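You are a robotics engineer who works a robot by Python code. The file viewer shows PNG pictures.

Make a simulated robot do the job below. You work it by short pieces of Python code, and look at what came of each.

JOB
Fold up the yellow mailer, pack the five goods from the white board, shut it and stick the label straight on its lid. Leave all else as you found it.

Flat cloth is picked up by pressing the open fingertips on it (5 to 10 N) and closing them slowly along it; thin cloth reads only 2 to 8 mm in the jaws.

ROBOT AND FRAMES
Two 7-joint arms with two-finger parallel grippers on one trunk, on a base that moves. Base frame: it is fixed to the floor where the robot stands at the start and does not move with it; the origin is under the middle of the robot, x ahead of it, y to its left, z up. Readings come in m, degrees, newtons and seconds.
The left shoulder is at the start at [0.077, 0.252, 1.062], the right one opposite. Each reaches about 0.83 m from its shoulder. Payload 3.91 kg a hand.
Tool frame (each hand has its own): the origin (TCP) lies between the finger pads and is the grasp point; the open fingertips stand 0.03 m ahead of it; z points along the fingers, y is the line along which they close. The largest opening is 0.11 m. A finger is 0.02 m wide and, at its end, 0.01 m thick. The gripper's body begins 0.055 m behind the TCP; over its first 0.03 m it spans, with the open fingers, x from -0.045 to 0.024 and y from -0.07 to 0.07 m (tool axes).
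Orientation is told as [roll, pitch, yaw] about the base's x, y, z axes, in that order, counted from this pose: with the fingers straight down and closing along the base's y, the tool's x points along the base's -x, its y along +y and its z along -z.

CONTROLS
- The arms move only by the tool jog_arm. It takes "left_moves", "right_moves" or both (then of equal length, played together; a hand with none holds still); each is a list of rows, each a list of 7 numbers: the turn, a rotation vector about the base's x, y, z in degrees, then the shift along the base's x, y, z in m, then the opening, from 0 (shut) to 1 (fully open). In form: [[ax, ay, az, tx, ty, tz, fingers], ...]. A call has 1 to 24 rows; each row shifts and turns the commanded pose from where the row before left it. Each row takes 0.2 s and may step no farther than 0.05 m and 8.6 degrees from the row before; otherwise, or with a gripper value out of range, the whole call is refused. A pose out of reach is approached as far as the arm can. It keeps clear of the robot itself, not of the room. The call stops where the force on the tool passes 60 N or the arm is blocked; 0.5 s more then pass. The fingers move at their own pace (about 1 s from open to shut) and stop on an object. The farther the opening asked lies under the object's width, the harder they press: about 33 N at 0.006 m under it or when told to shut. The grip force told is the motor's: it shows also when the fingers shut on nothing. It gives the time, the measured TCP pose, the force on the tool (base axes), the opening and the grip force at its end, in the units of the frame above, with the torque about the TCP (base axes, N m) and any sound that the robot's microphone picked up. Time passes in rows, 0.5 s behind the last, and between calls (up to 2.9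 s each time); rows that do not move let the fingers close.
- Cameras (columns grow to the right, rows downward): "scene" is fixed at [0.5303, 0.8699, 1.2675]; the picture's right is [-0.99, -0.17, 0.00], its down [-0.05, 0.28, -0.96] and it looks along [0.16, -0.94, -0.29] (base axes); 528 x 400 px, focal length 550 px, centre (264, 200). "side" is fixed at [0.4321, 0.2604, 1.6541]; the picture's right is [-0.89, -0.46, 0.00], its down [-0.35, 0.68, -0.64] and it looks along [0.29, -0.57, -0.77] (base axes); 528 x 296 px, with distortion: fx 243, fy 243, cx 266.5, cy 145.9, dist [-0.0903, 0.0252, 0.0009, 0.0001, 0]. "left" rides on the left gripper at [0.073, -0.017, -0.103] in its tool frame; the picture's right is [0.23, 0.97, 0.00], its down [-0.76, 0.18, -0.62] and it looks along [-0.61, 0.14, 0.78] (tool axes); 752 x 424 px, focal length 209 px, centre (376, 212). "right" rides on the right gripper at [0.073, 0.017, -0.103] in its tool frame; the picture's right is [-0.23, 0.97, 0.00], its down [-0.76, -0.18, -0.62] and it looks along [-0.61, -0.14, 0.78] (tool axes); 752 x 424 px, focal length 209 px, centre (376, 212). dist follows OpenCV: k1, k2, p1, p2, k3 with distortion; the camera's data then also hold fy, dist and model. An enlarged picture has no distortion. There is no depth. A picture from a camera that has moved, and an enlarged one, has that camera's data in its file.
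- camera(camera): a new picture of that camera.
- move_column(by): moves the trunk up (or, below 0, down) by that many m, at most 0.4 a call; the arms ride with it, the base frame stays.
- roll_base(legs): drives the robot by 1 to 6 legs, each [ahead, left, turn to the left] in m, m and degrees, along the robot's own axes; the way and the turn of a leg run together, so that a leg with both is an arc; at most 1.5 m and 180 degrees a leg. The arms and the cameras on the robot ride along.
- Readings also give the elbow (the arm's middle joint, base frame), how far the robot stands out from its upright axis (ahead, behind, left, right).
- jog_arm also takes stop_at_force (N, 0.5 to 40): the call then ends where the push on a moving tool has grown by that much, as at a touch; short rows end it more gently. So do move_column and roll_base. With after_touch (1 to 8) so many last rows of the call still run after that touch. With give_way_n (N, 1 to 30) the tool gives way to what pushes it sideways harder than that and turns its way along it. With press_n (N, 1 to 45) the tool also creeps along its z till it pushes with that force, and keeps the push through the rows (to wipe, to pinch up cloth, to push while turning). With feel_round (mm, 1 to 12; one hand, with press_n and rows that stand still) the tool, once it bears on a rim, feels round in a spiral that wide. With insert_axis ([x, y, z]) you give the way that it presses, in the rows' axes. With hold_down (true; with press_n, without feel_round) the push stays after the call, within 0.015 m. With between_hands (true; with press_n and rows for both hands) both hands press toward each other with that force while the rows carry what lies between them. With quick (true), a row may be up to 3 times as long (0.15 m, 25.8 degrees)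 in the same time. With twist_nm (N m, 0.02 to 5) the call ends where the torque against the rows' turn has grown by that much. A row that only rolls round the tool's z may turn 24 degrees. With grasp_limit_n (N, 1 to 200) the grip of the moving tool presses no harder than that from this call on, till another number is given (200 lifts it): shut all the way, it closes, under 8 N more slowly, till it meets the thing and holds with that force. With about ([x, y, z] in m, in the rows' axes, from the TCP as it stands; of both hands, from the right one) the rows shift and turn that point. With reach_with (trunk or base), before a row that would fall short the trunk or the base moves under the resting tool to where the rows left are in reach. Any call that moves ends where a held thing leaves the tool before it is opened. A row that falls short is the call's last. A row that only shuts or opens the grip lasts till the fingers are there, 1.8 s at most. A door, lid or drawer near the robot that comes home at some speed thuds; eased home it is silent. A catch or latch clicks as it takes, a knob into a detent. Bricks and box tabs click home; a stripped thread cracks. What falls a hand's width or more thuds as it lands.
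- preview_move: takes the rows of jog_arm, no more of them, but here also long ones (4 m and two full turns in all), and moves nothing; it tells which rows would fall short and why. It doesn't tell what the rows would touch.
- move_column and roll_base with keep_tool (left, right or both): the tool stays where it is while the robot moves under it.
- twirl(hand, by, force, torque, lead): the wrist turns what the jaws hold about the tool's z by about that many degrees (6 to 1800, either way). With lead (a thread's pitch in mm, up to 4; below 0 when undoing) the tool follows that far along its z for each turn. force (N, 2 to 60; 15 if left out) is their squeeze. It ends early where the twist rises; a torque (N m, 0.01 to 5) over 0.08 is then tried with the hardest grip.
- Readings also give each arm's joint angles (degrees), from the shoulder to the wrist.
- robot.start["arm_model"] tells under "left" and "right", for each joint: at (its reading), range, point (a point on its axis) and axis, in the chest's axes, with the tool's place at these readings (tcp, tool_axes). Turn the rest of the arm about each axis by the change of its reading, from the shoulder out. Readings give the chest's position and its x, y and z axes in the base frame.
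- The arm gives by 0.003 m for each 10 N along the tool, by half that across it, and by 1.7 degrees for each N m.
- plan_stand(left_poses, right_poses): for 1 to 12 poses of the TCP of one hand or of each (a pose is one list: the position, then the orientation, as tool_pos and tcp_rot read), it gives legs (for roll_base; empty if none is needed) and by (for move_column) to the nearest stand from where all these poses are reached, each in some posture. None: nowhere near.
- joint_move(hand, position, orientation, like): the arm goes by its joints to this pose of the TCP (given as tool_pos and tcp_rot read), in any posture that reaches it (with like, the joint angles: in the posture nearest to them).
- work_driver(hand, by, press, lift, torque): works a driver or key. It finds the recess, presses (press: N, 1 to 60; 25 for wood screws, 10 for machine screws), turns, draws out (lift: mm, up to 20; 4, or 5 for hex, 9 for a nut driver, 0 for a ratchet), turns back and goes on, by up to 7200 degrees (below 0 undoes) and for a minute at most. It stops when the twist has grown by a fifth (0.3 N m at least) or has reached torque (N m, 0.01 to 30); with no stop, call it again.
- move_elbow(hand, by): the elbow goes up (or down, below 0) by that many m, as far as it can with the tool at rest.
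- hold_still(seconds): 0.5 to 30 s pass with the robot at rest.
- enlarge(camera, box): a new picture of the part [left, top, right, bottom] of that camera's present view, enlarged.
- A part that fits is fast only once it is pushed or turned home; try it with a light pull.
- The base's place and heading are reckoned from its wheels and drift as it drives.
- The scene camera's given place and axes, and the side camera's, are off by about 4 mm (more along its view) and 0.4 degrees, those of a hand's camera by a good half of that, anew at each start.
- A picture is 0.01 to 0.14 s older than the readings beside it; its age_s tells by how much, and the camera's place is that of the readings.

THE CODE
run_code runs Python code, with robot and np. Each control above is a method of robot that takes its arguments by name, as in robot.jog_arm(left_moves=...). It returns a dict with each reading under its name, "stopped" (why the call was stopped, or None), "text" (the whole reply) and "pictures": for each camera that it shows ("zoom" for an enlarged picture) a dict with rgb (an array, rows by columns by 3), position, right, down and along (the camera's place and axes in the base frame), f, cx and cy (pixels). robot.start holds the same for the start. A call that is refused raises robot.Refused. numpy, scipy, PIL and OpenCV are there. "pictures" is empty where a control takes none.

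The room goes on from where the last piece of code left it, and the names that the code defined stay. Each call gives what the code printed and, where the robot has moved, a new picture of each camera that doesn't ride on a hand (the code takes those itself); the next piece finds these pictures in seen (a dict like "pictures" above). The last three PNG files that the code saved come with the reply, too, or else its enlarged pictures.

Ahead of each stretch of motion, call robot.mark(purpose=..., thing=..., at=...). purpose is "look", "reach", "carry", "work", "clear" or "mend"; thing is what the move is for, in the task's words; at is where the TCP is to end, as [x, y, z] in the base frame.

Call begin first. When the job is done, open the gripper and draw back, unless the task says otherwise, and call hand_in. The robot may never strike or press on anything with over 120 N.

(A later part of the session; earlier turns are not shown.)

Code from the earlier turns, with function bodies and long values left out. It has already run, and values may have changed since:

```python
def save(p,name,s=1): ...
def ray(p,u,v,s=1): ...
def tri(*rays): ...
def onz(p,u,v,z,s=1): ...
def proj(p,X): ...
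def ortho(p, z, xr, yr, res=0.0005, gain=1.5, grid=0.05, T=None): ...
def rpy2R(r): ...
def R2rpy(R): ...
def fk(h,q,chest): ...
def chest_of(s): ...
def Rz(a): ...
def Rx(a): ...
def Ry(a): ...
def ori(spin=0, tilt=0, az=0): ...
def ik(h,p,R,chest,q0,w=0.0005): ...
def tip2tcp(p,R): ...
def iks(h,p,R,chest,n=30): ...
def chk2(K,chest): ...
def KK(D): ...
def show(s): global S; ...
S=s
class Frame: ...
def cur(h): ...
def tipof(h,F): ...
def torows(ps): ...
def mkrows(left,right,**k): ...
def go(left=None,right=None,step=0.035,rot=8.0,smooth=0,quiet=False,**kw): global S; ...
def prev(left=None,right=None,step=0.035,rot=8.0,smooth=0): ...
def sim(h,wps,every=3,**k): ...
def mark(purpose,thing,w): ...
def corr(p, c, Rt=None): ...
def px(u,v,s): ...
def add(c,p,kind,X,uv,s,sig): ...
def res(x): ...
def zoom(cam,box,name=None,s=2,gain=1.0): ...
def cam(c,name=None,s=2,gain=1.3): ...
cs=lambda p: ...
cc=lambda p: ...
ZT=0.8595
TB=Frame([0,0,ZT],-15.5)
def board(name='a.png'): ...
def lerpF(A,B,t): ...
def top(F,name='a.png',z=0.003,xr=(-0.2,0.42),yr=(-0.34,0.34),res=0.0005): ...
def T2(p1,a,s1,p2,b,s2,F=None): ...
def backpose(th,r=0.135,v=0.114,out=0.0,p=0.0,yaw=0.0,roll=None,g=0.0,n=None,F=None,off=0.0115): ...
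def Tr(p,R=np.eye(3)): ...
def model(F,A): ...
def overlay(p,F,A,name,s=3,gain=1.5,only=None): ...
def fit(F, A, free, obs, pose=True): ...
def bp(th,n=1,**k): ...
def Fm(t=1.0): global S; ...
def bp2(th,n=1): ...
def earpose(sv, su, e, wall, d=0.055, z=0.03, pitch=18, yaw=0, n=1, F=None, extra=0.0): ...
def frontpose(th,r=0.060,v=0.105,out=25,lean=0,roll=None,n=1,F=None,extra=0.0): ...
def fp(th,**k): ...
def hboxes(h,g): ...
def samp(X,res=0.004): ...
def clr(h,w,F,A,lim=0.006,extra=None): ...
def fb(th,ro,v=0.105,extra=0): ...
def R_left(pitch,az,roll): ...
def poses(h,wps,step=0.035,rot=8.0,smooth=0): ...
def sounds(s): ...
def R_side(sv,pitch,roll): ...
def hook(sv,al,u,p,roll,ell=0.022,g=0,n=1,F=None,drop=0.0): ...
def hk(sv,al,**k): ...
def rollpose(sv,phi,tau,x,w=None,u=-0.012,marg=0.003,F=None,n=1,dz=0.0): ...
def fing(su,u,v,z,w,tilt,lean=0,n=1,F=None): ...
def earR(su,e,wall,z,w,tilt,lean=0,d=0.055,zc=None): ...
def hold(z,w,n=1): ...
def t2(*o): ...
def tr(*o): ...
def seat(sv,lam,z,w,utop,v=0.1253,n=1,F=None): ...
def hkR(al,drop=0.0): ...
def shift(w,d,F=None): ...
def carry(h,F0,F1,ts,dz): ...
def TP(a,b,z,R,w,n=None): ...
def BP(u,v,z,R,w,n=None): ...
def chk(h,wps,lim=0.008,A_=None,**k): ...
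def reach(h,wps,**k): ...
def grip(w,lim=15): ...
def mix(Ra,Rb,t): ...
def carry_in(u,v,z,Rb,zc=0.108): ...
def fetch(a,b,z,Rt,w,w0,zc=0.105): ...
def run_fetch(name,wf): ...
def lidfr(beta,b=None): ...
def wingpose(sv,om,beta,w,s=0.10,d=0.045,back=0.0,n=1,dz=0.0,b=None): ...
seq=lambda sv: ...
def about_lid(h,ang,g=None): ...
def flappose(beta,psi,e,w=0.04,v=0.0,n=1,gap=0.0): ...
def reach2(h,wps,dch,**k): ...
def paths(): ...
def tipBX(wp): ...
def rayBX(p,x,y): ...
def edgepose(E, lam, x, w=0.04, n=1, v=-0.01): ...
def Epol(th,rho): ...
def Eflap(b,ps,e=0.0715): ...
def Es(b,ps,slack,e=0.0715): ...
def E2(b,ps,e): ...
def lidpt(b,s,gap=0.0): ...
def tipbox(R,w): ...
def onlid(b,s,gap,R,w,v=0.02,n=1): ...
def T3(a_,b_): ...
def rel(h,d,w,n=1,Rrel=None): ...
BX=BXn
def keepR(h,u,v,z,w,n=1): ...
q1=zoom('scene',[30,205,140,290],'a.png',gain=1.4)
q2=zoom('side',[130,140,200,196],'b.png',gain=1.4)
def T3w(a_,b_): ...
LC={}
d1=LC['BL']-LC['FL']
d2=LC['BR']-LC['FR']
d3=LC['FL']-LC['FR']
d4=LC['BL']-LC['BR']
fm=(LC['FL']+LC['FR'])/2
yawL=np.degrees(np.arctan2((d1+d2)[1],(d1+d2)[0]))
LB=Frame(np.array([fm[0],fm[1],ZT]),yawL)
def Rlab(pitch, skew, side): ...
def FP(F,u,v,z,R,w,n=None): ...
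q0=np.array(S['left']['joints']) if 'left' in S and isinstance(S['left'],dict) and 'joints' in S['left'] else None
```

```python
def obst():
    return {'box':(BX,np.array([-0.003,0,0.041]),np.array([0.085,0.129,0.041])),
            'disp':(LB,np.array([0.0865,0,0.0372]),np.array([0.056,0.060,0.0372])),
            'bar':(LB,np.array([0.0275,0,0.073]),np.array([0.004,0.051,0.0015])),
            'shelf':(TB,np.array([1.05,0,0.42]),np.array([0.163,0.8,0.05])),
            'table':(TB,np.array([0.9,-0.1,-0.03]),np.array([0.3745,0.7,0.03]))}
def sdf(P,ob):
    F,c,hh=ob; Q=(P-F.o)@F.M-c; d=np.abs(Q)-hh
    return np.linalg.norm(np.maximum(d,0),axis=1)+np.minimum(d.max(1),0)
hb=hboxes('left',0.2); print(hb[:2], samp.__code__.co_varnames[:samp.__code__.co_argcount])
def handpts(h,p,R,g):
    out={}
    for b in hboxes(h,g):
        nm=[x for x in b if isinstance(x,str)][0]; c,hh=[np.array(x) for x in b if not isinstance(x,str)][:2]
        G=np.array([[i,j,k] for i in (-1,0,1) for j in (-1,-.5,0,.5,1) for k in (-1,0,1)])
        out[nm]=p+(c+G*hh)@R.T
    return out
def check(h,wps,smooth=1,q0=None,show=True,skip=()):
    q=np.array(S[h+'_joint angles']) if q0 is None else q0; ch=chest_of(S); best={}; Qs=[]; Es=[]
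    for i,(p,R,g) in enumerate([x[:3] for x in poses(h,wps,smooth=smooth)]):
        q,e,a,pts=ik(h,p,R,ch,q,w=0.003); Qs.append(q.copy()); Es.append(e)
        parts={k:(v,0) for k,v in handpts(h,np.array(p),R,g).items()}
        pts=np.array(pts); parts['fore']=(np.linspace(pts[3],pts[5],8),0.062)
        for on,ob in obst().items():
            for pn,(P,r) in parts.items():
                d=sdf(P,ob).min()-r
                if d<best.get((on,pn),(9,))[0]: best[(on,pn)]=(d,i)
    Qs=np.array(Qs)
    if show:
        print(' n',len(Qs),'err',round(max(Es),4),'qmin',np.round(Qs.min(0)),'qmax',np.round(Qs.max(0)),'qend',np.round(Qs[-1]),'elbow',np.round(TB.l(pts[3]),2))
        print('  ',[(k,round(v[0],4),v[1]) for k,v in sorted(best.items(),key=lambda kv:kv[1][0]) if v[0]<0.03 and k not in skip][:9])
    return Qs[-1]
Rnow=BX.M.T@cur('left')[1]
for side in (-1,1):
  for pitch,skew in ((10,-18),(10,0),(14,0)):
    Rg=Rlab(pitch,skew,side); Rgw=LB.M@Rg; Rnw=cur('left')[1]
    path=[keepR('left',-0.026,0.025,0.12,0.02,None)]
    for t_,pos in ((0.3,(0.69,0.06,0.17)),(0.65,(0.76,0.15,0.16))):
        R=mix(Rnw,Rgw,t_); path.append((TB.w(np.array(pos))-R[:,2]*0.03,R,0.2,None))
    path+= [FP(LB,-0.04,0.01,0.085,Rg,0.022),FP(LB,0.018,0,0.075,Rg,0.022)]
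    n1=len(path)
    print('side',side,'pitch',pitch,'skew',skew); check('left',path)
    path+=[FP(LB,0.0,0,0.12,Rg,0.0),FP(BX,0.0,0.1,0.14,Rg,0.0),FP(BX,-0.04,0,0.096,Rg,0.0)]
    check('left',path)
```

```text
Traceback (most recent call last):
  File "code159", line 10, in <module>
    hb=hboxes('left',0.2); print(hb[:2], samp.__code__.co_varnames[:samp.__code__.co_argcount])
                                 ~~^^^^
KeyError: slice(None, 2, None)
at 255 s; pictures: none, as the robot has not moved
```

```python
print(hb)
def handpts(h,p,R,g):
    out={}
    G=np.array([[i,j,k] for i in (-1,0,1) for j in (-1,-.5,0,.5,1) for k in (-1,0,1)])
    for nm,(c,hh) in hboxes(h,g).items():
        out[nm]=p+(np.array(c)+G*np.array(hh))@R.T
    return out
def check(h,wps,smooth=1,q0=None,show=True,skip=()):
    q=np.array(S[h+'_joint angles']) if q0 is None else q0; ch=chest_of(S); best={}; Qs=[]; Es=[]
    for i,(p,R,g) in enumerate([x[:3] for x in poses(h,wps,smooth=smooth)]):
        q,e,a,pts=ik(h,p,R,ch,q,w=0.003); Qs.append(q.copy()); Es.append(e)
        parts={k:(v,0) for k,v in handpts(h,np.array(p),R,g).items()}
        pts=np.array(pts); parts['fore']=(np.linspace(pts[3],pts[5],8),0.062)
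        for on,ob in obst().items():
            for pn,(P,r) in parts.items():
                d=sdf(P,ob).min()-r
                if d<best.get((on,pn),(9,))[0]: best[(on,pn)]=(d,i)
    Qs=np.array(Qs)
    if show:
        print(' n',len(Qs),'err',round(max(Es),4),'qmin',np.round(Qs.min(0)),'qmax',np.round(Qs.max(0)),'qend',np.round(Qs[-1]),'elbow',np.round(TB.l(pts[3]),2))
        print('  ',[(k,round(float(v[0]),4),v[1]) for k,v in sorted(best.items(),key=lambda kv:kv[1][0]) if v[0]<0.03 and k not in skip][:9])
    return Qs[-1]
for side in (-1,1):
  for pitch,skew in ((10,-18),(10,0),(14,0)):
    Rg=Rlab(pitch,skew,side); Rgw=LB.M@Rg; Rnw=cur('left')[1]
    path=[keepR('left',-0.026,0.025,0.12,0.02,None)]
    for t_,pos in ((0.3,(0.69,0.06,0.17)),(0.65,(0.76,0.15,0.16))):
        R=mix(Rnw,Rgw,t_); path.append((TB.w(np.array(pos))-R[:,2]*0.03,R,0.2,None))
    path+= [FP(LB,-0.04,0.01,0.085,Rg,0.022),FP(LB,0.018,0,0.075,Rg,0.022)]
    print('side',side,'pitch',pitch,'skew',skew); check('left',path)
    path+=[FP(LB,0.0,0,0.12,Rg,0.0),FP(BX,0.0,0.1,0.14,Rg,0.0),FP(BX,-0.04,0,0.096,Rg,0.0)]
    check('left',path)
```

```text
{'tip+': ((0, 0.016, 0.017499999999999998), (0.01, 0.005, 0.012499999999999999)), 'root+': ((0, 0.019000000000000003, -0.018500000000000003), (0.0105, 0.008, 0.0235)), 'carr+': ((0, 0.0235, -0.0485), (0.012, 0.0095, 0.006499999999999999)), 'tip-': ((0, -0.016, 0.017499999999999998), (0.01, 0.005, 0.012499999999999999)), 'root-': ((0, -0.019000000000000003, -0.018500000000000003), (0.0105, 0.008, 0.0235)), 'carr-': ((0, -0.0235, -0.0485), (0.012, 0.0095, 0.006499999999999999)), 'body': ((0, 0, -0.083), (0.024, 0.062, 0.028)), 'sbox': ((-0.0345, 0, -0.095), (0.0105, 0.022, 0.025)), 'flange': ((0, 0, -0.13), (0.036, 0.036, 0.02)), 'wrist': ((0, 0, -0.19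), (0.046, 0.046, 0.042)), 'cam': ((0.081, -0.017, -0.112), (0.019, 0.017, 0.019))}
side -1 pitch 10 skew -18
 n 22 err 0.0202 qmin [ 124.    6. -147.   64. -164.   47.   39.] qmax [ 146.   23. -109.  102.  -52.   87.   52.] qend [ 124.   16. -147.   68. -164.   47.   47.] elbow [0.51 0.28 0.33]
   [(('box', 'tip-'), -0.0043, 0), (('box', 'tip+'), -0.0005, 0), (('bar', 'tip+'), 0.009, 21), (('bar', 'tip-'), 0.0108, 21), (('disp', 'tip+'), 0.0114, 21), (('disp', 'tip-'), 0.0133, 21), (('box', 'root-'), 0.0183, 0), (('box', 'root+'), 0.0229, 0), (('table', 'body'), 0.0267, 21)]
 n 37 err 0.027 qmin [ 124.  -15. -147.   64. -164.   49.   39.] qmax [ 149.   23. -109.  130.  -52.   92.   71.] qend [ 139.  -15. -146.  122. -163.   92.   71.] elbow [0.49 0.1  0.41]
   [(('box', 'tip-'), -0.0043, 0), (('box', 'tip+'), -0.0005, 0), (('box', 'root+'), 0.0018, 36), (('box', 'body'), 0.0051, 33), (('bar', 'tip+'), 0.0139, 21), (('box', 'carr+'), 0.0175, 35), (('box', 'root-'), 0.0176, 36), (('bar', 'tip-'), 0.0203, 21), (('disp', 'tip+'), 0.0209, 21)]
side -1 pitch 10 skew 0
 n 20 err 0.0 qmin [ 120.    6. -147.   63. -156.   61.   38.] qmax [ 144.   13. -109.   92.  -52.   90.   52.] qend [ 120.   11. -146.   63. -156.   61.   44.] elbow [0.52 0.25 0.31]
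   [(('box', 'tip-'), -0.0043, 0), (('box', 'wrist'), -0.0018, 18), (('box', 'tip+'), -0.0005, 0), (('box', 'fore'), 0.006, 17), (('bar', 'tip+'), 0.0104, 19), (('bar', 'tip-'), 0.0119, 19), (('disp', 'tip+'), 0.0144, 19), (('disp', 'tip-'), 0.0156, 19), (('box', 'root-'), 0.0183, 0)]
 n 35 err 0.0 qmin [ 122.  -11. -147.   64. -160.   63.   38.] qmax [ 144.   14. -109.  125.  -52.  106.   54.] qend [ 127.  -11. -131.  113. -152.  106.   53.] elbow [0.51 0.12 0.35]
   [(('box', 'tip-'), -0.0043, 0), (('box', 'wrist'), -0.0018, 18), (('box', 'tip+'), -0.0005, 0), (('box', 'root+'), 0.0026, 34), (('box', 'body'), 0.005, 27), (('box', 'fore'), 0.006, 17), (('bar', 'tip+'), 0.0169, 19), (('box', 'root-'), 0.0183, 0), (('bar', 'tip-'), 0.0224, 19)]
side -1 pitch 14 skew 0
 n 20 err 0.0 qmin [ 122.    6. -147.   64. -152.   57.   36.] qmax [ 144.   13. -109.   91.  -52.   90.   52.] qend [ 122.   11. -146.   64. -151.   57.   41.] elbow [0.52 0.25 0.32]
   [(('box', 'tip-'), -0.0043, 0), (('box', 'tip+'), -0.0005, 0), (('bar', 'tip+'), 0.0109, 19), (('bar', 'tip-'), 0.0115, 19), (('box', 'wrist'), 0.0125, 19), (('disp', 'tip-'), 0.015, 19), (('disp', 'tip+'), 0.0152, 19), (('box', 'fore'), 0.0169, 18), (('box', 'root-'), 0.0183, 0)]
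 n 35 err 0.0 qmin [ 124.  -10. -147.   64. -156.   59.   36.] qmax [ 144.   14. -109.  125.  -52.  102.   54.] qend [ 130.  -10. -131.  114. -148.  102.   53.] elbow [0.5  0.12 0.37]
   [(('box', 'tip-'), -0.0043, 0), (('box', 'tip+'), -0.0005, 0), (('box', 'root+'), 0.0045, 34), (('box', 'body'), 0.0106, 26), (('box', 'wrist'), 0.0146, 18), (('box', 'fore'), 0.0169, 18), (('bar', 'tip+'), 0.0177, 19), (('box', 'root-'), 0.0183, 0), (('bar', 'tip-'), 0.0219, 19)]
side 1 pitch 10 skew -18
 n 22 err 0.0155 qmin [  55.  -23. -118.   64. -164.   24.   33.] qmax [140.  52.  43. 111. -52.  86. 164.] qend [  70.  -23.   43.   69. -164.   24.   33.] elbow [0.43 0.09 0.1 ]
   [(('box', 'tip-'), -0.0043, 0), (('box', 'tip+'), -0.0005, 0), (('bar', 'tip-'), 0.009, 21), (('bar', 'tip+'), 0.0108, 21), (('disp', 'tip-'), 0.0114, 21), (('disp', 'tip+'), 0.0133, 21), (('table', 'fore'), 0.0172, 19), (('box', 'root-'), 0.0183, 0), (('box', 'root+'), 0.0229, 0)]
 n 37 err 0.0364 qmin [   9.  -23. -118.   64. -164.   26.   36.] qmax [140.  52.  40. 129. -52.  86. 164.] qend [   9.  -23.  -17.  121. -164.   30.   53.] elbow [0.13 0.06 0.  ]
   [(('box', 'tip-'), -0.0043, 0), (('box', 'tip+'), -0.0005, 0), (('box', 'root-'), 0.0018, 36), (('box', 'body'), 0.0051, 33), (('bar', 'tip-'), 0.0139, 21), (('table', 'fore'), 0.0172, 19), (('box', 'carr-'), 0.0175, 35), (('box', 'root+'), 0.0176, 36), (('bar', 'tip+'), 0.0203, 21)]
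side 1 pitch 10 skew 0
 n 25 err 0.0389 qmin [ 103.    6. -121.   56. -164.   45.   51.] qmax [144.  44. -89. 113. -52.  86. 172.] qend [ 103.   22.  -91.   56. -164.   59.  172.] elbow [0.5  0.3  0.24]
   [(('box', 'tip-'), -0.0043, 0), (('box', 'wrist'), -0.0018, 23), (('box', 'tip+'), -0.0005, 0), (('bar', 'tip-'), 0.0104, 24), (('bar', 'tip+'), 0.0119, 24), (('disp', 'tip-'), 0.0144, 24), (('disp', 'tip+'), 0.0156, 24), (('box', 'root-'), 0.0183, 0), (('box', 'root+'), 0.0229, 0)]
 n 40 err 0.0632 qmin [ 101.    6. -121.   62. -164.   45.   51.] qmax [144.  44. -84. 126. -52. 107. 172.] qend [ 101.   10.  -88.  115. -164.  107.  172.] elbow [0.51 0.23 0.23]
   [(('box', 'tip-'), -0.0043, 0), (('box', 'wrist'), -0.0018, 23), (('box', 'tip+'), -0.0005, 0), (('box', 'root-'), 0.0026, 39), (('box', 'body'), 0.005, 32), (('bar', 'tip-'), 0.0169, 24), (('box', 'root+'), 0.0183, 39), (('bar', 'tip+'), 0.0224, 24), (('box', 'carr-'), 0.023, 38)]
side 1 pitch 14 skew 0
 n 25 err 0.0316 qmin [ 102.    6. -122.   58. -164.   45.   51.] qmax [145.  43. -87. 112. -52.  86. 172.] qend [ 102.   23.  -89.   58. -164.   60.  172.] elbow [0.5  0.31 0.24]
   [(('box', 'tip-'), -0.0043, 0), (('box', 'tip+'), -0.0005, 0), (('bar', 'tip-'), 0.0109, 24), (('bar', 'tip+'), 0.0115, 24), (('box', 'wrist'), 0.0125, 24), (('disp', 'tip+'), 0.015, 24), (('disp', 'tip-'), 0.0152, 24), (('box', 'root-'), 0.0183, 0), (('box', 'root+'), 0.0229, 0)]
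 n 40 err 0.0554 qmin [  99.    6. -122.   63. -164.   45.   51.] qmax [145.  43. -82. 125. -52. 107. 172.] qend [  99.   11.  -86.  115. -164.  107.  172.] elbow [0.51 0.24 0.22]
   [(('box', 'tip-'), -0.0043, 0), (('box', 'tip+'), -0.0005, 0), (('box', 'root-'), 0.0045, 39), (('box', 'body'), 0.0106, 31), (('box', 'wrist'), 0.0146, 23), (('bar', 'tip-'), 0.0177, 24), (('box', 'root+'), 0.02, 39), (('bar', 'tip+'), 0.0219, 24), (('disp', 'tip-'), 0.0247, 24)]
at 255 s; pictures: none, as the robot has not moved
```

```python
PITCH,SKEW=13,-3
Rg=Rlab(PITCH,SKEW,-1); Rgw=LB.M@Rg; Rnw=cur('left')[1]
def TW(pos,R,w,n=None): return (TB.w(np.array(pos))-R[:,2]*0.03,R,w/0.11,n)
print('tip TB',tipof('left',TB),'pre',np.round(TB.l(LB.w(np.array([-0.022,0,0.078]))),3))
wl=[keepR('left',-0.025,0.020,0.100,0.02,1),TW((0.672,0.0,0.135),mix(Rnw,Rgw,0.12),0.02),TW((0.735,0.085,0.150),mix(Rnw,Rgw,0.42),0.028),TW((0.805,0.165,0.130),mix(Rnw,Rgw,0.75),0.028),
    FP(LB,-0.05,0.003,0.092,LB.M.T@mix(Rnw,Rgw,0.95),0.028),FP(LB,-0.022,0,0.080,Rg,0.028)]
RV=ori(0,0,0)
wr=[BP(-0.105,-0.06,0.125,RV,0.04,2),BP(-0.05,-0.105,0.14,RV,0.03,3),BP(0.025,-0.10,0.14,RV,0.03,4)]
COMP={'left':True}
check('left',wl); check('right',wr)
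r=prev(left=wl,right=wr,smooth=1) if 'smooth' in prev.__code__.co_varnames else prev(left=wl,right=wr)
COMP={}
```

```text
tip TB [ 0.6508 -0.0437  0.0834] pre [0.887 0.217 0.078]
 n 18 err 0.0 qmin [ 124.    6. -147.   64. -157.   64.   35.] qmax [ 141.   14. -109.   89.  -53.   89.   51.] qend [ 126.   14. -147.   78. -157.   64.   47.] elbow [0.51 0.27 0.34]
   [(('box', 'tip-'), -0.0084, 0), (('box', 'tip+'), -0.0045, 0), (('box', 'wrist'), 0.0127, 17), (('box', 'root-'), 0.0142, 0), (('box', 'fore'), 0.016, 17), (('box', 'root+'), 0.0189, 0), (('box', 'body'), 0.0294, 15)]
 n 10 err 0.0 qmin [ 126.   20. -100.   74.   96.  -89.   49.] qmax [128.  29. -98. 109. 102. -81.  86.] qend [126.  20. -98.  74. 101. -89.  49.] elbow [ 0.51 -0.39  0.36]
   [(('box', 'tip+'), 0.028, 0), (('box', 'tip-'), 0.0298, 0)]
rows 17 every row is in reach
at 255 s; pictures: scene, side
```

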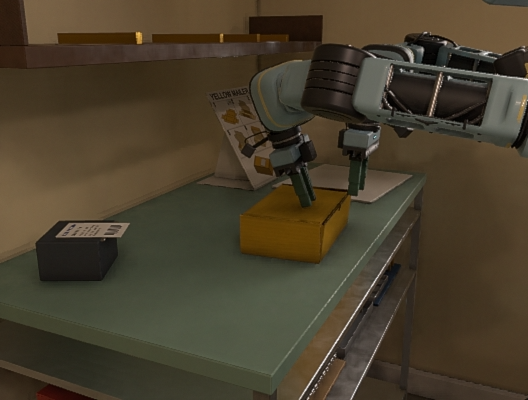

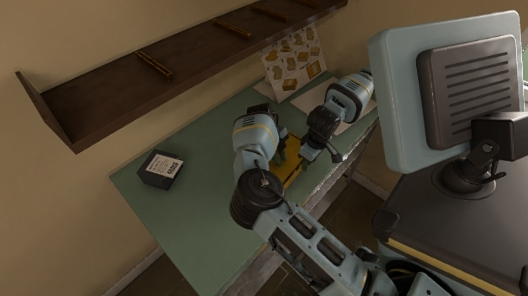

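```python
wl=wl[:4]+[FP(LB,-0.055,0.003,0.102,LB.M.T@mix(Rnw,Rgw,0.95),0.028),FP(LB,-0.028,0,0.090,Rg,0.028)]
COMP={'left':True}
mark('reach','label',wl[-1])
go(left=wl,right=wr,smooth=1)
COMP={}
print(tipof('left',LB),tipof('right',BX))
pl=cam('left','a.png'); pr=cam('right','b.png'); ps=zoom('scene',[30,150,380,300],'c.png',gain=1.3)
```

```text
t 259.5 stopped: None
l pos [0.8777, -0.033, 0.9561] rot [-76.9, 0.7, 97.7] F [-0.2, -0.5, -0.3] M [0.02, 0.0, -0.02] w 0.0277 g 0.1 q [ 123.   19. -137.   80. -161.   68.   39.] el [0.57 0.15 1.19]
r pos [0.6439, -0.3402, 1.031] rot [-0.2, 0.1, -10.8] F [0.5, 1.1, 0.2] M [0.01, -0.03, -0.01] w 0.0301 g 0.1 q [126.  20. -98.  74. 101. -89.  49.] el [ 0.39 -0.5   1.22]
[-0.0281  0.      0.0898] [ 0.0247 -0.1001  0.1415]
at 260 s; pictures: scene, side, a.png, b.png, c.png
```

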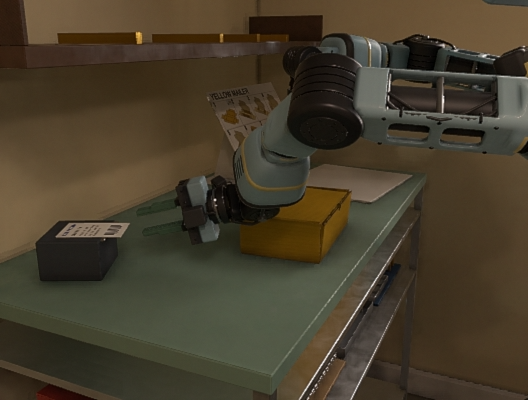

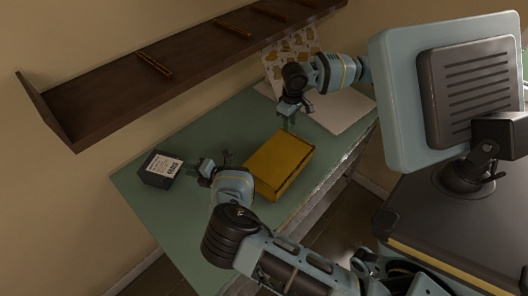

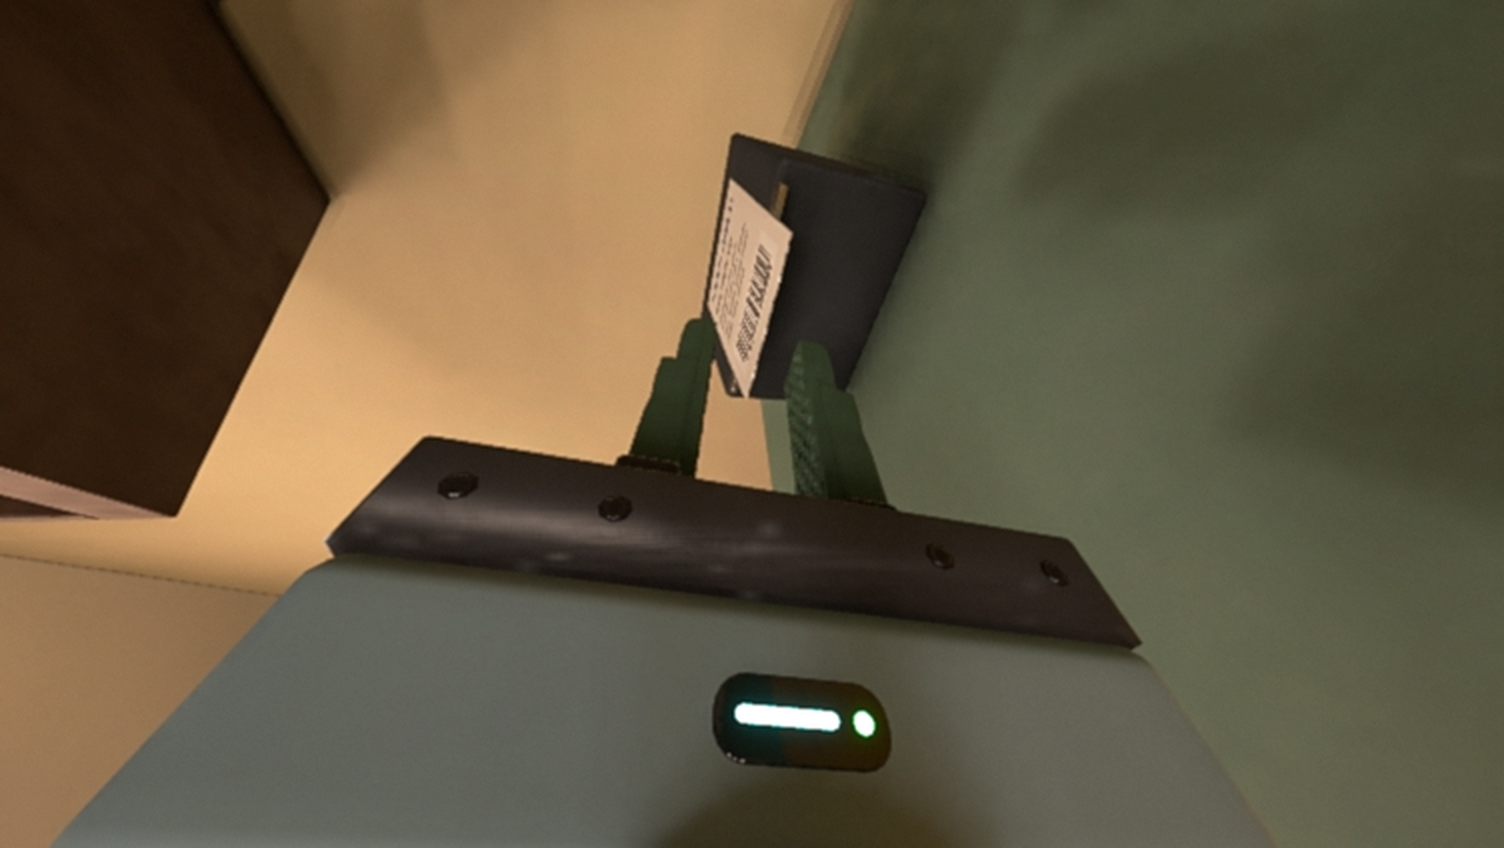

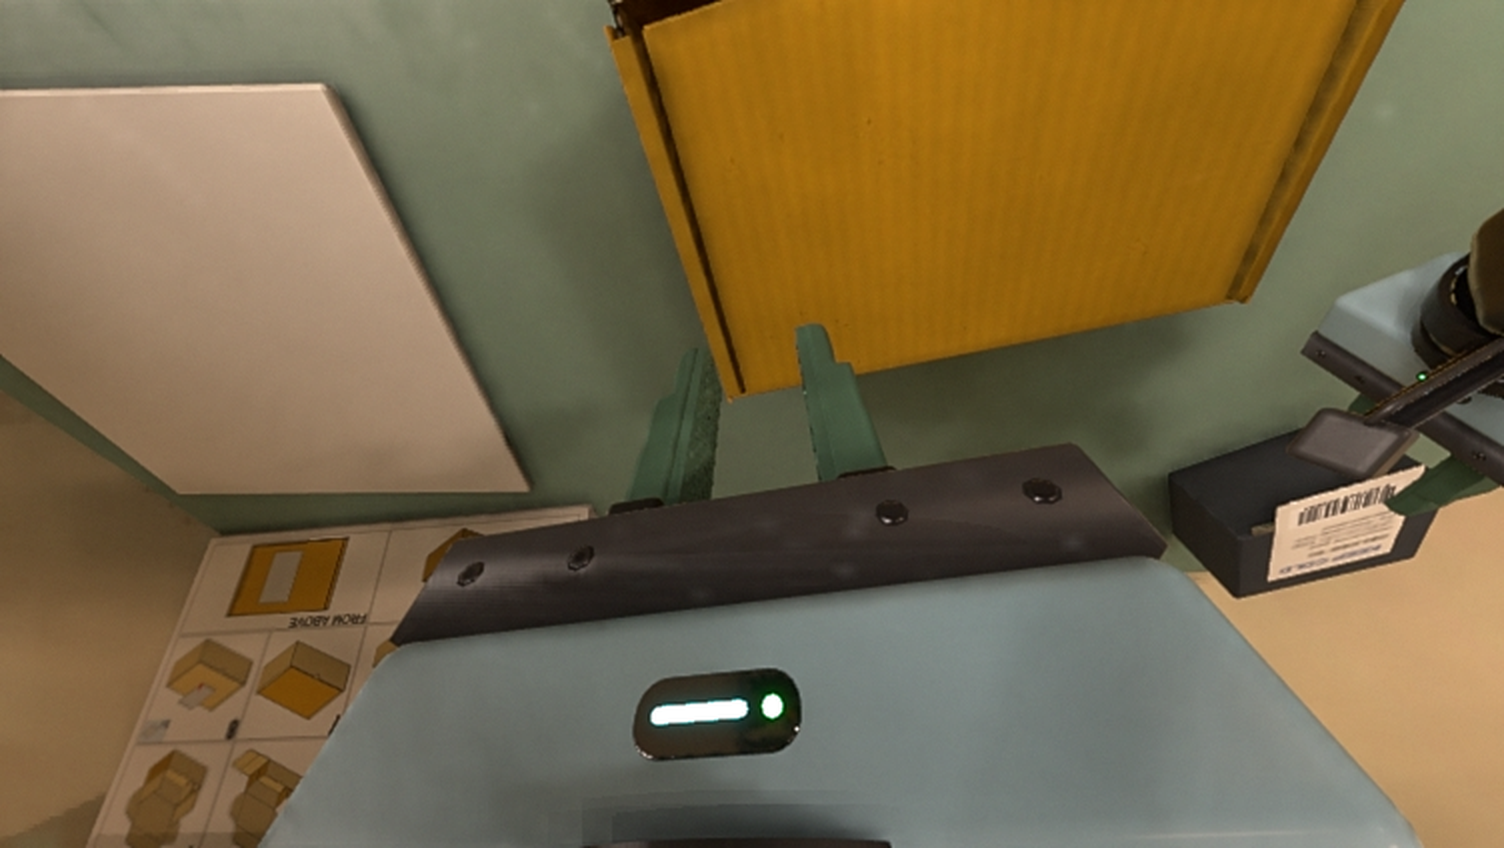

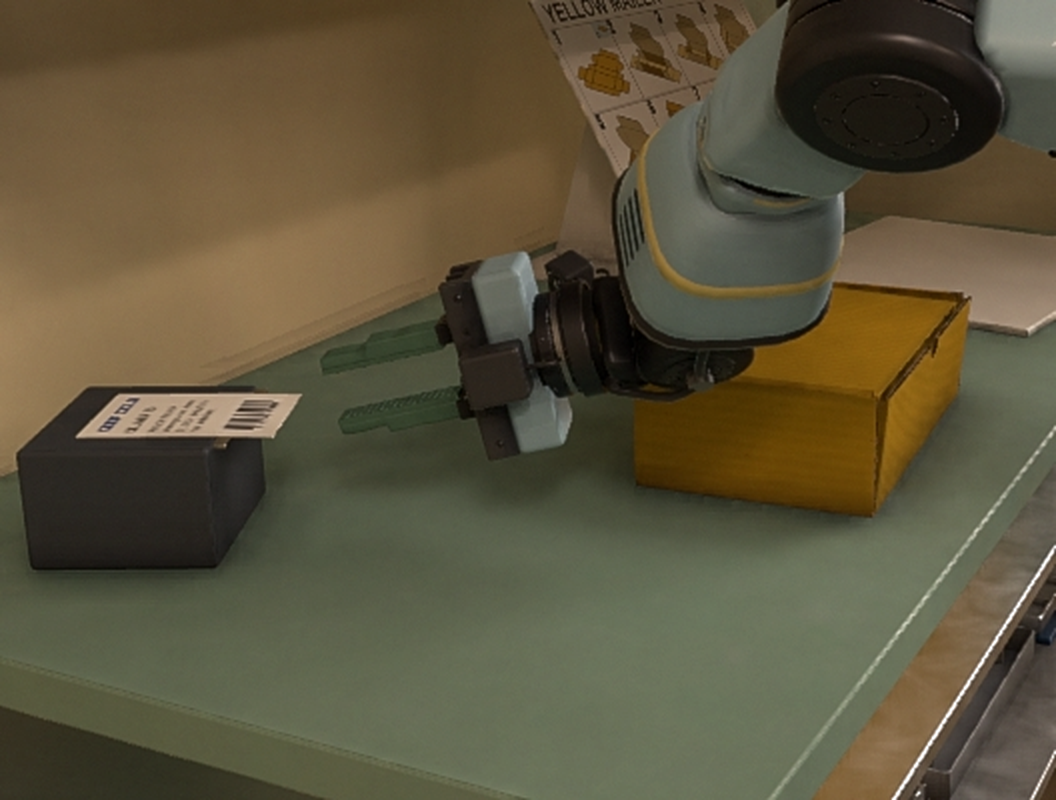

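```python
zl=zoom('left',[300,60,470,215],None,gain=1.3)
from PIL import Image, ImageDraw
def pxs(p,P,s=2):
    d=np.array(P)-np.array(p['position']); z=d@np.array(p['along'])
    return (s*(p['cx']+p['f']*(d@np.array(p['right']))/z), s*(p['cy']+p['f']*(d@np.array(p['down']))/z))
def draw(p,polys,name,s=2,gain=1.3):
    im=Image.fromarray(np.clip(p['rgb'].astype(float)*gain,0,255).astype('uint8')); im=im.resize((im.width*s,im.height*s),Image.BICUBIC); D=ImageDraw.Draw(im)
    for poly,col in polys:
        pts=[pxs(p,P,s) for P in poly]; D.line(pts+[pts[0]],fill=col,width=1)
    im.save(name)
pc,Rc=cur('left')[:2]
tips=[[np.array(pc)+Rc@np.array([sx*0.01,sy*0.01385,z]) for sx,z in ((-1,0.03),(1,0.03),(1,0.0),(-1,0.0))] for sy in (-1,1)]
draw(zl,[([LC[k] for k in ('FL','FR','BR','BL')],'cyan')]+[(t,'red') for t in tips],'a.png')
z3=zoom('scene',[300,180,360,240],'b.png',gain=1.5)
z4=zoom('side',[235,120,325,210],'c.png',gain=1.4)
```

```text
at 260 s; pictures: a.png, b.png, c.png
```

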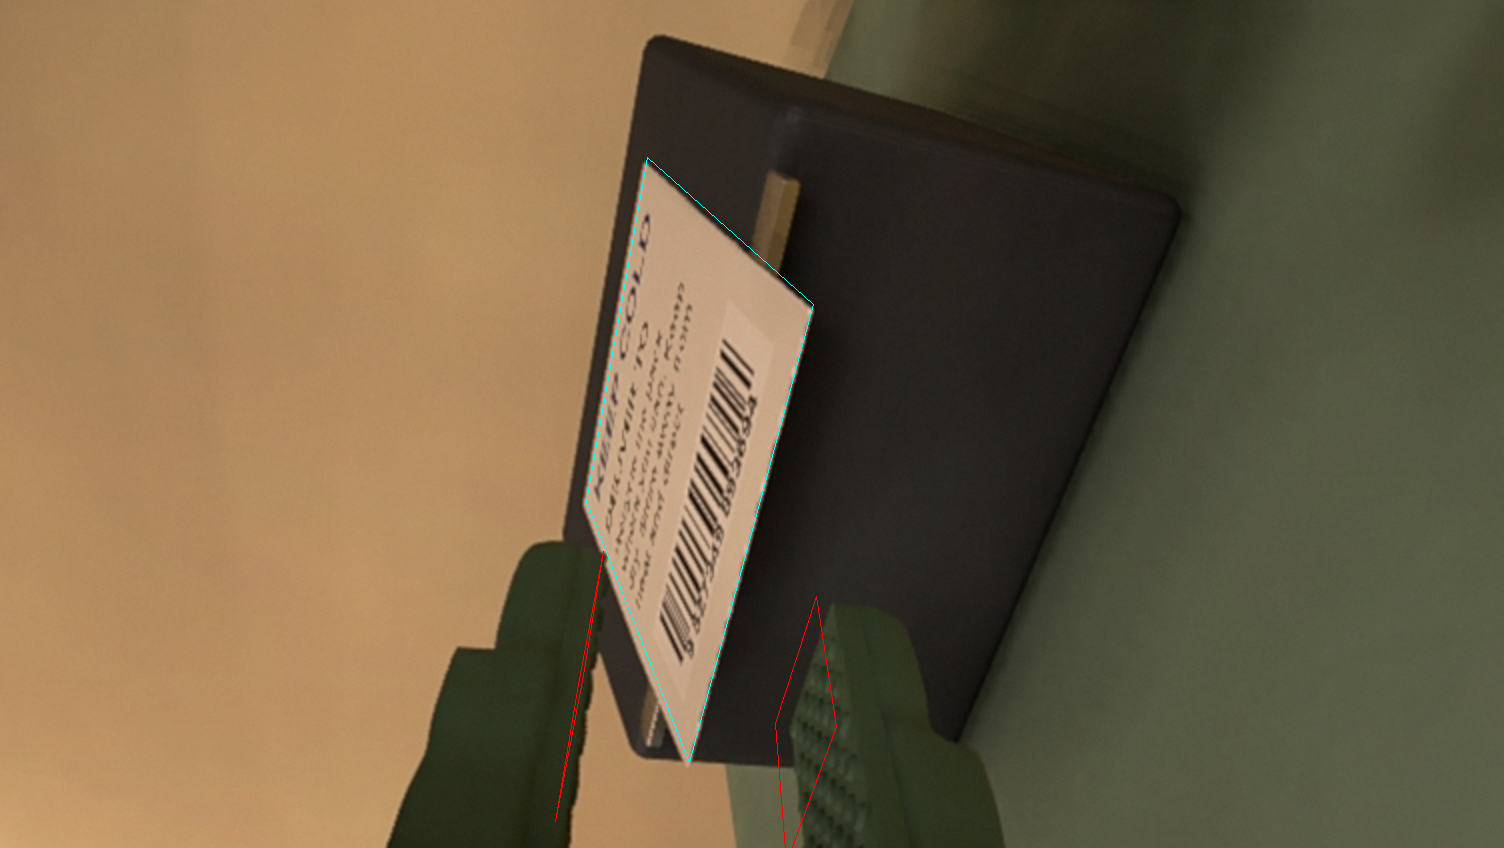

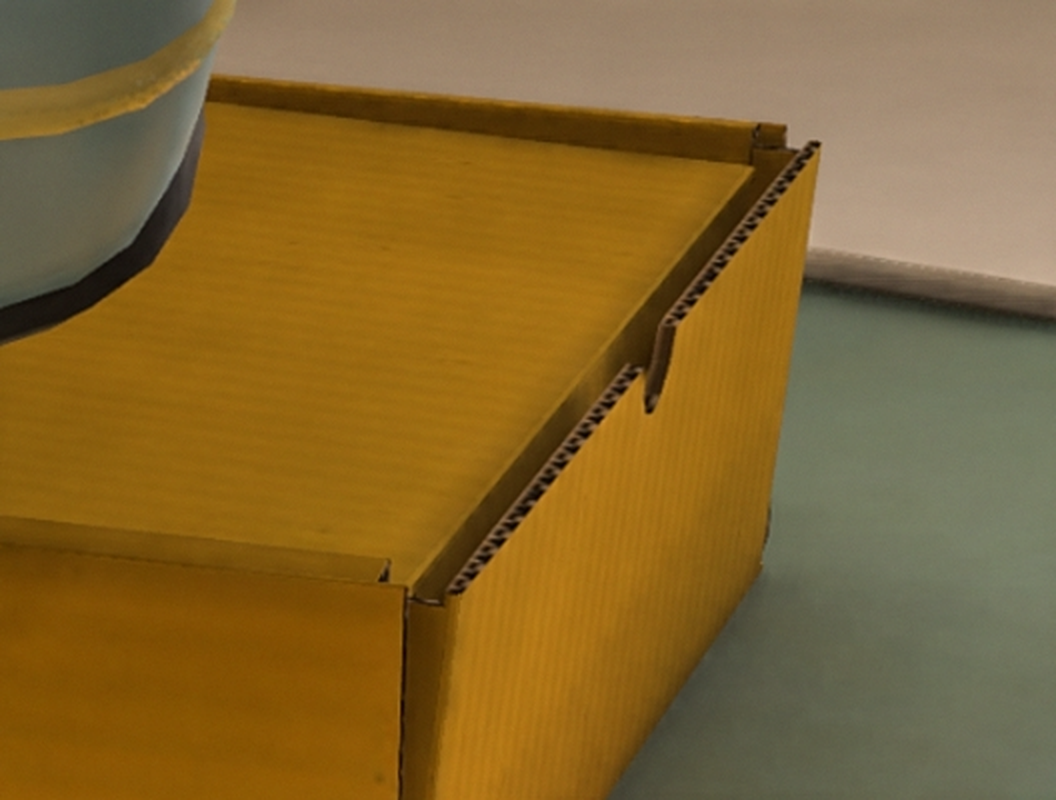

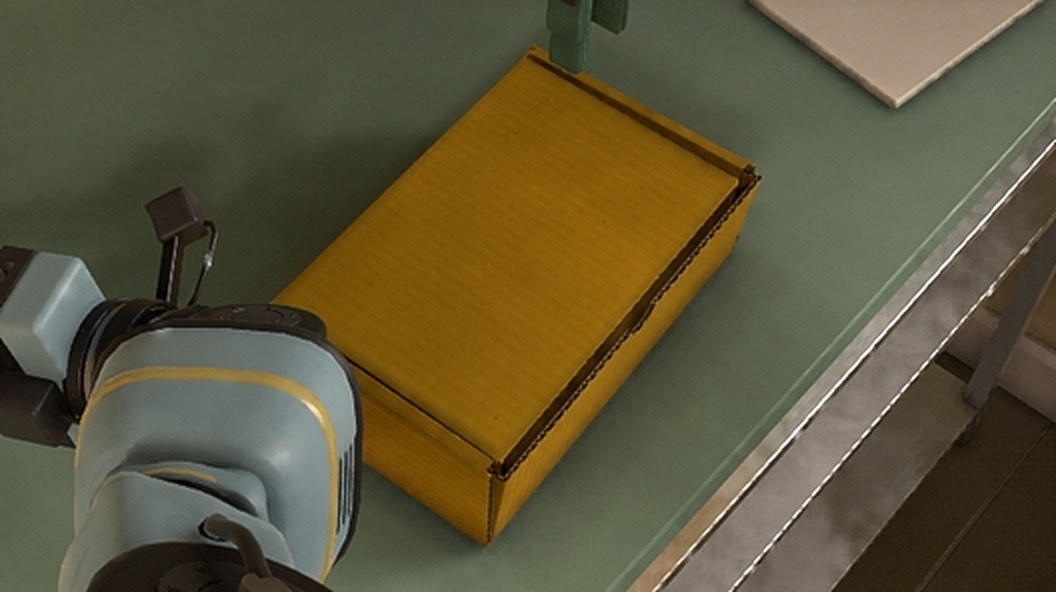

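```python
wl=[FP(LB,-0.008,0,0.080,Rg,0.028,1),FP(LB,0.008,0,0.0762,Rg,0.025,1),FP(LB,0.0175,0,0.0758,Rg,0.020,1),FP(LB,0.018,0,0.078,Rg,0.0,1),FP(LB,0.018,0,0.078,Rg,0.0,2)]
check('left',wl,smooth=0)
r=prev(left=wl)
mark('reach','label',wl[-1])
go(left=wl)
print(tipof('left',LB))
zl=zoom('left',[300,60,470,215],'a.png',gain=1.3); q1=zoom('scene',[30,190,180,290],'b.png',gain=1.4); q2=zoom('side',[130,140,220,200],'c.png',gain=1.4)
```

```text
n 7 err 0.0 qmin [ 119.   17. -137.   66. -162.   59.   38.] qmax [ 123.   19. -137.   80. -161.   68.   39.] qend [ 119.   17. -137.   66. -161.   59.   38.] elbow [0.51 0.28 0.31]
   [(('bar', 'tip+'), 0.0056, 4), (('bar', 'tip-'), 0.006, 4), (('disp', 'tip+'), 0.0125, 4), (('disp', 'tip-'), 0.0125, 4), (('box', 'wrist'), 0.0143, 1), (('box', 'fore'), 0.0201, 1)]
rows 6 every row is in reach
t 260.8 stopped: None
l pos [0.9208, -0.0258, 0.9463] rot [-77.4, 0.7, 97.1] F [-3.9, -1.3, 4.5] M [0.04, -0.2, 0.02] w 0.0 g 33.5 q [ 119.   17. -136.   67. -162.   59.   38.] el [0.57 0.14 1.17]
r pos [0.6442, -0.3406, 1.0304] rot [-0.1, 0.1, -10.8] F [0.6, -0.6, -0.3] M [0.01, 0.01, -0.04] w 0.0301 g 0.0 q [126.  20. -98.  74. 101. -89.  49.] el [ 0.39 -0.5   1.22]
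[ 0.0156 -0.0008  0.0803]
at 261 s; pictures: scene, side, a.png, b.png, c.png
```

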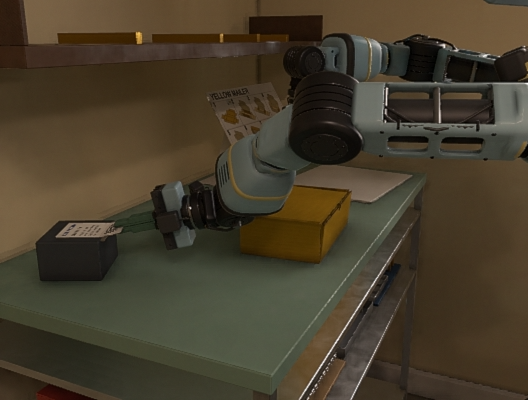

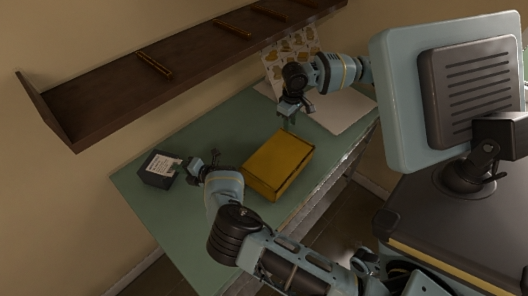

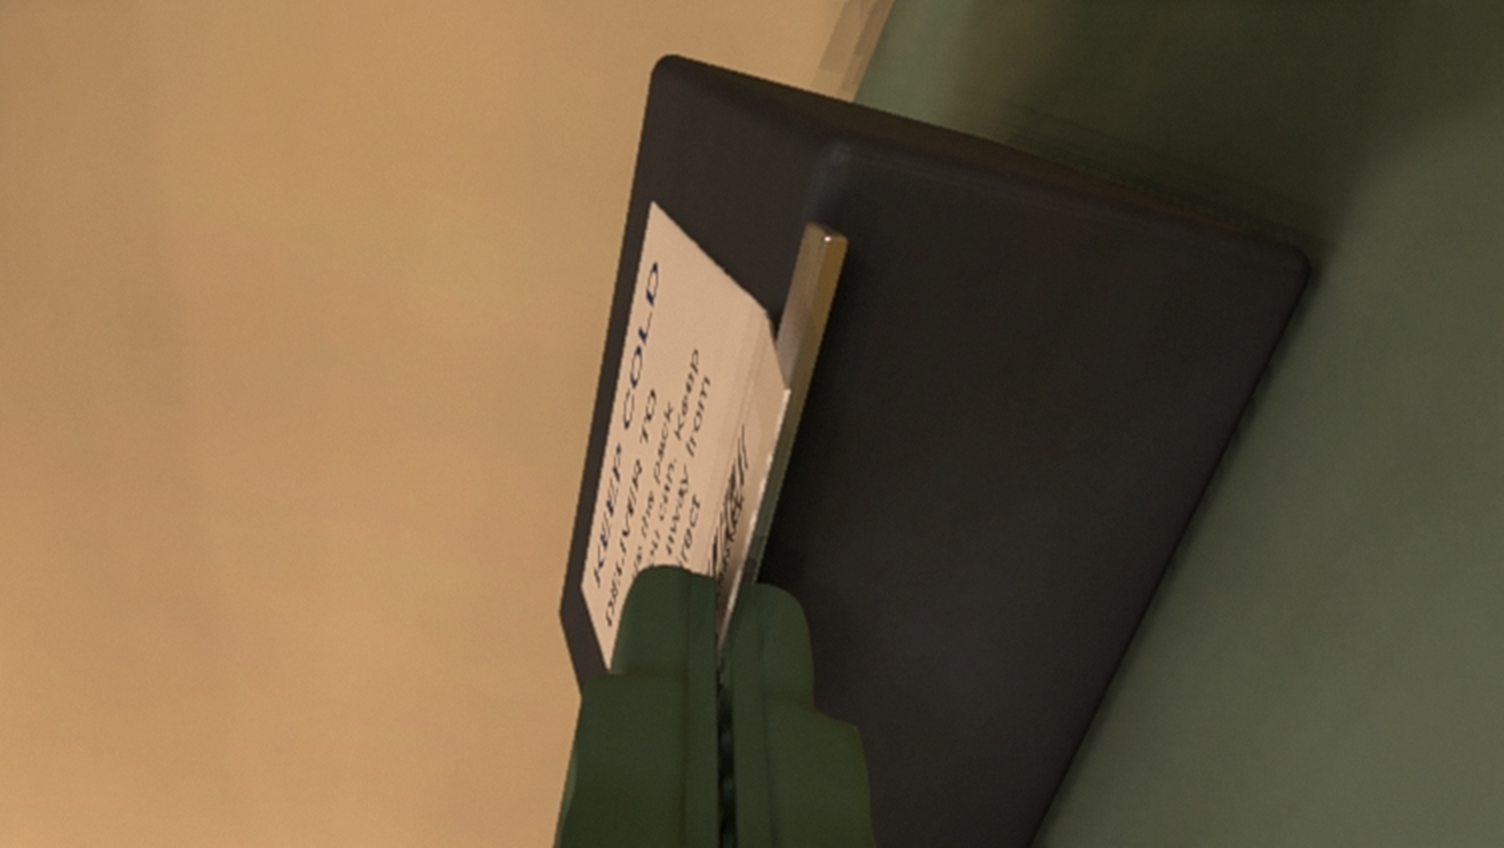

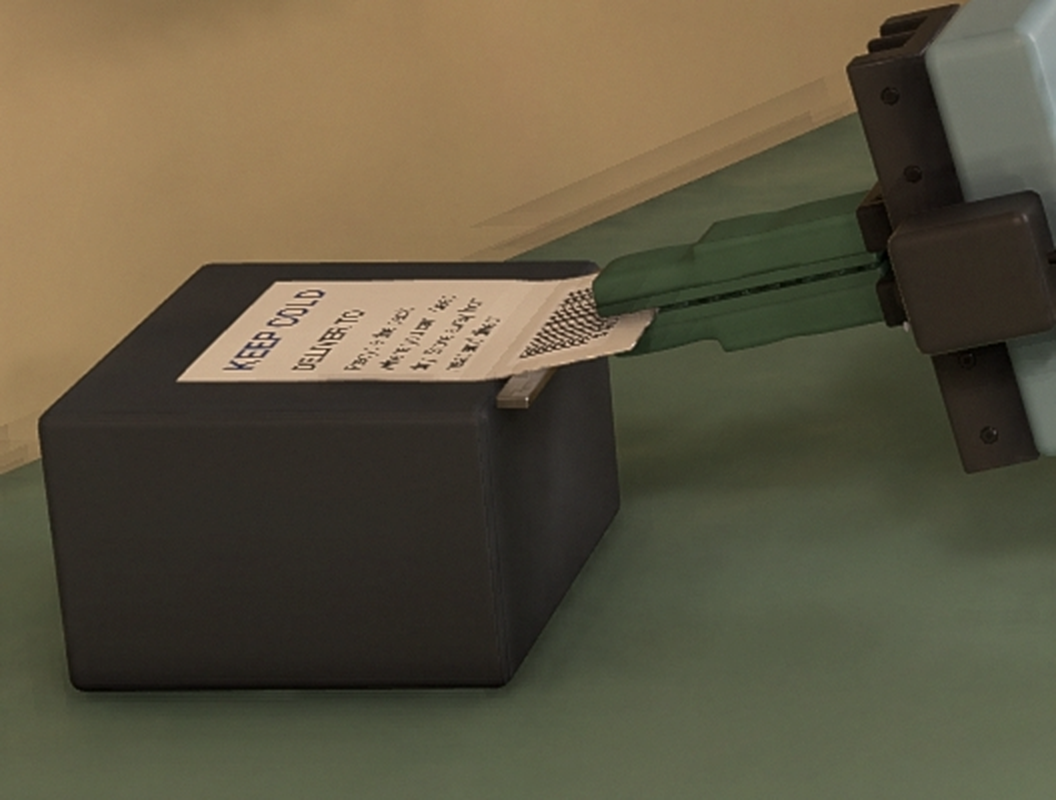

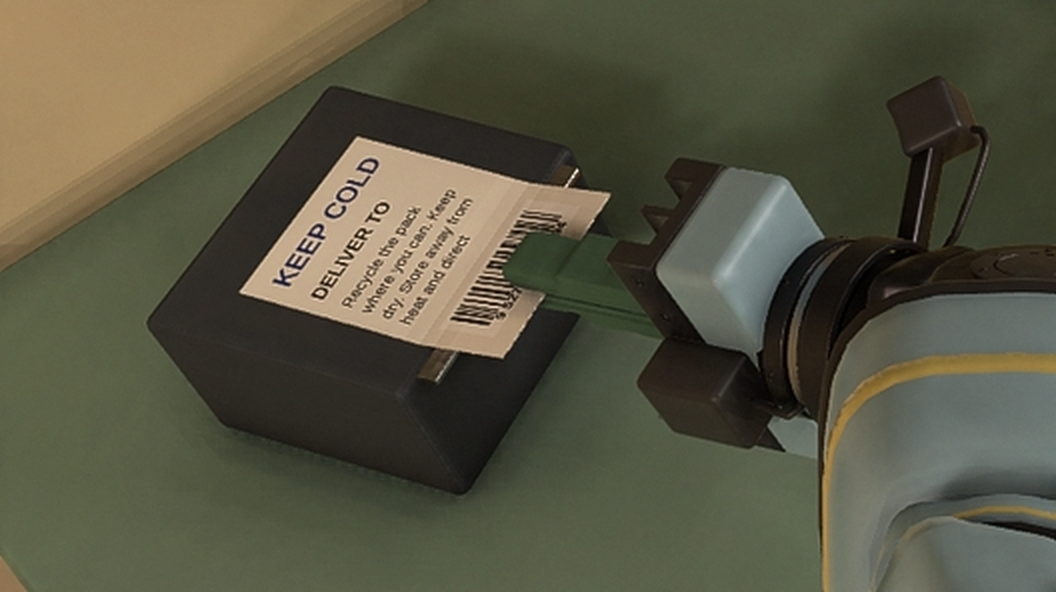

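```python
COMP={}
t0=tipof('left',LB)
wl=[keepF for keepF in ()]
def relF(h,F,d,w,n=1,R=None):
    c=cur(h); return (np.array(c[0])+F.M@np.array(d),c[1] if R is None else R,w/0.11,n)
wl=[relF('left',LB,(-0.002,0,0.008),0),relF('left',LB,(0.0,0,0.017),0),relF('left',LB,(0.002,0,0.026),0),relF('left',LB,(0.004,0,0.035),0)]
mark('work','label',wl[-1])
go(left=wl,stop_at_force=13)
print(tipof('left',LB))
zl=zoom('left',[300,60,470,215],'a.png',gain=1.3); q1=zoom('scene',[30,180,180,290],'b.png',gain=1.4); q2=zoom('side',[130,135,220,200],'c.png',gain=1.4)
```

```text
t 263.1 stopped: None
l pos [0.926, -0.0245, 0.9784] rot [-76.9, 0.8, 97.1] F [0.4, -0.6, -1.1] M [-0.04, 0.0, -0.02] w 0.0 g 33.0 q [ 123.   19. -135.   69. -159.   58.   34.] el [0.56 0.14 1.19]
r pos [0.6442, -0.3408, 1.032] rot [-0.2, 0.1, -10.8] F [1.0, -1.6, -0.6] M [0.0, -0.02, -0.01] w 0.0301 g 0.1 q [126.  20. -98.  74. 101. -89.  49.] el [ 0.39 -0.5   1.22]
[ 0.0209 -0.0005  0.1121]
at 263 s; pictures: scene, side, a.png, b.png, c.png
```

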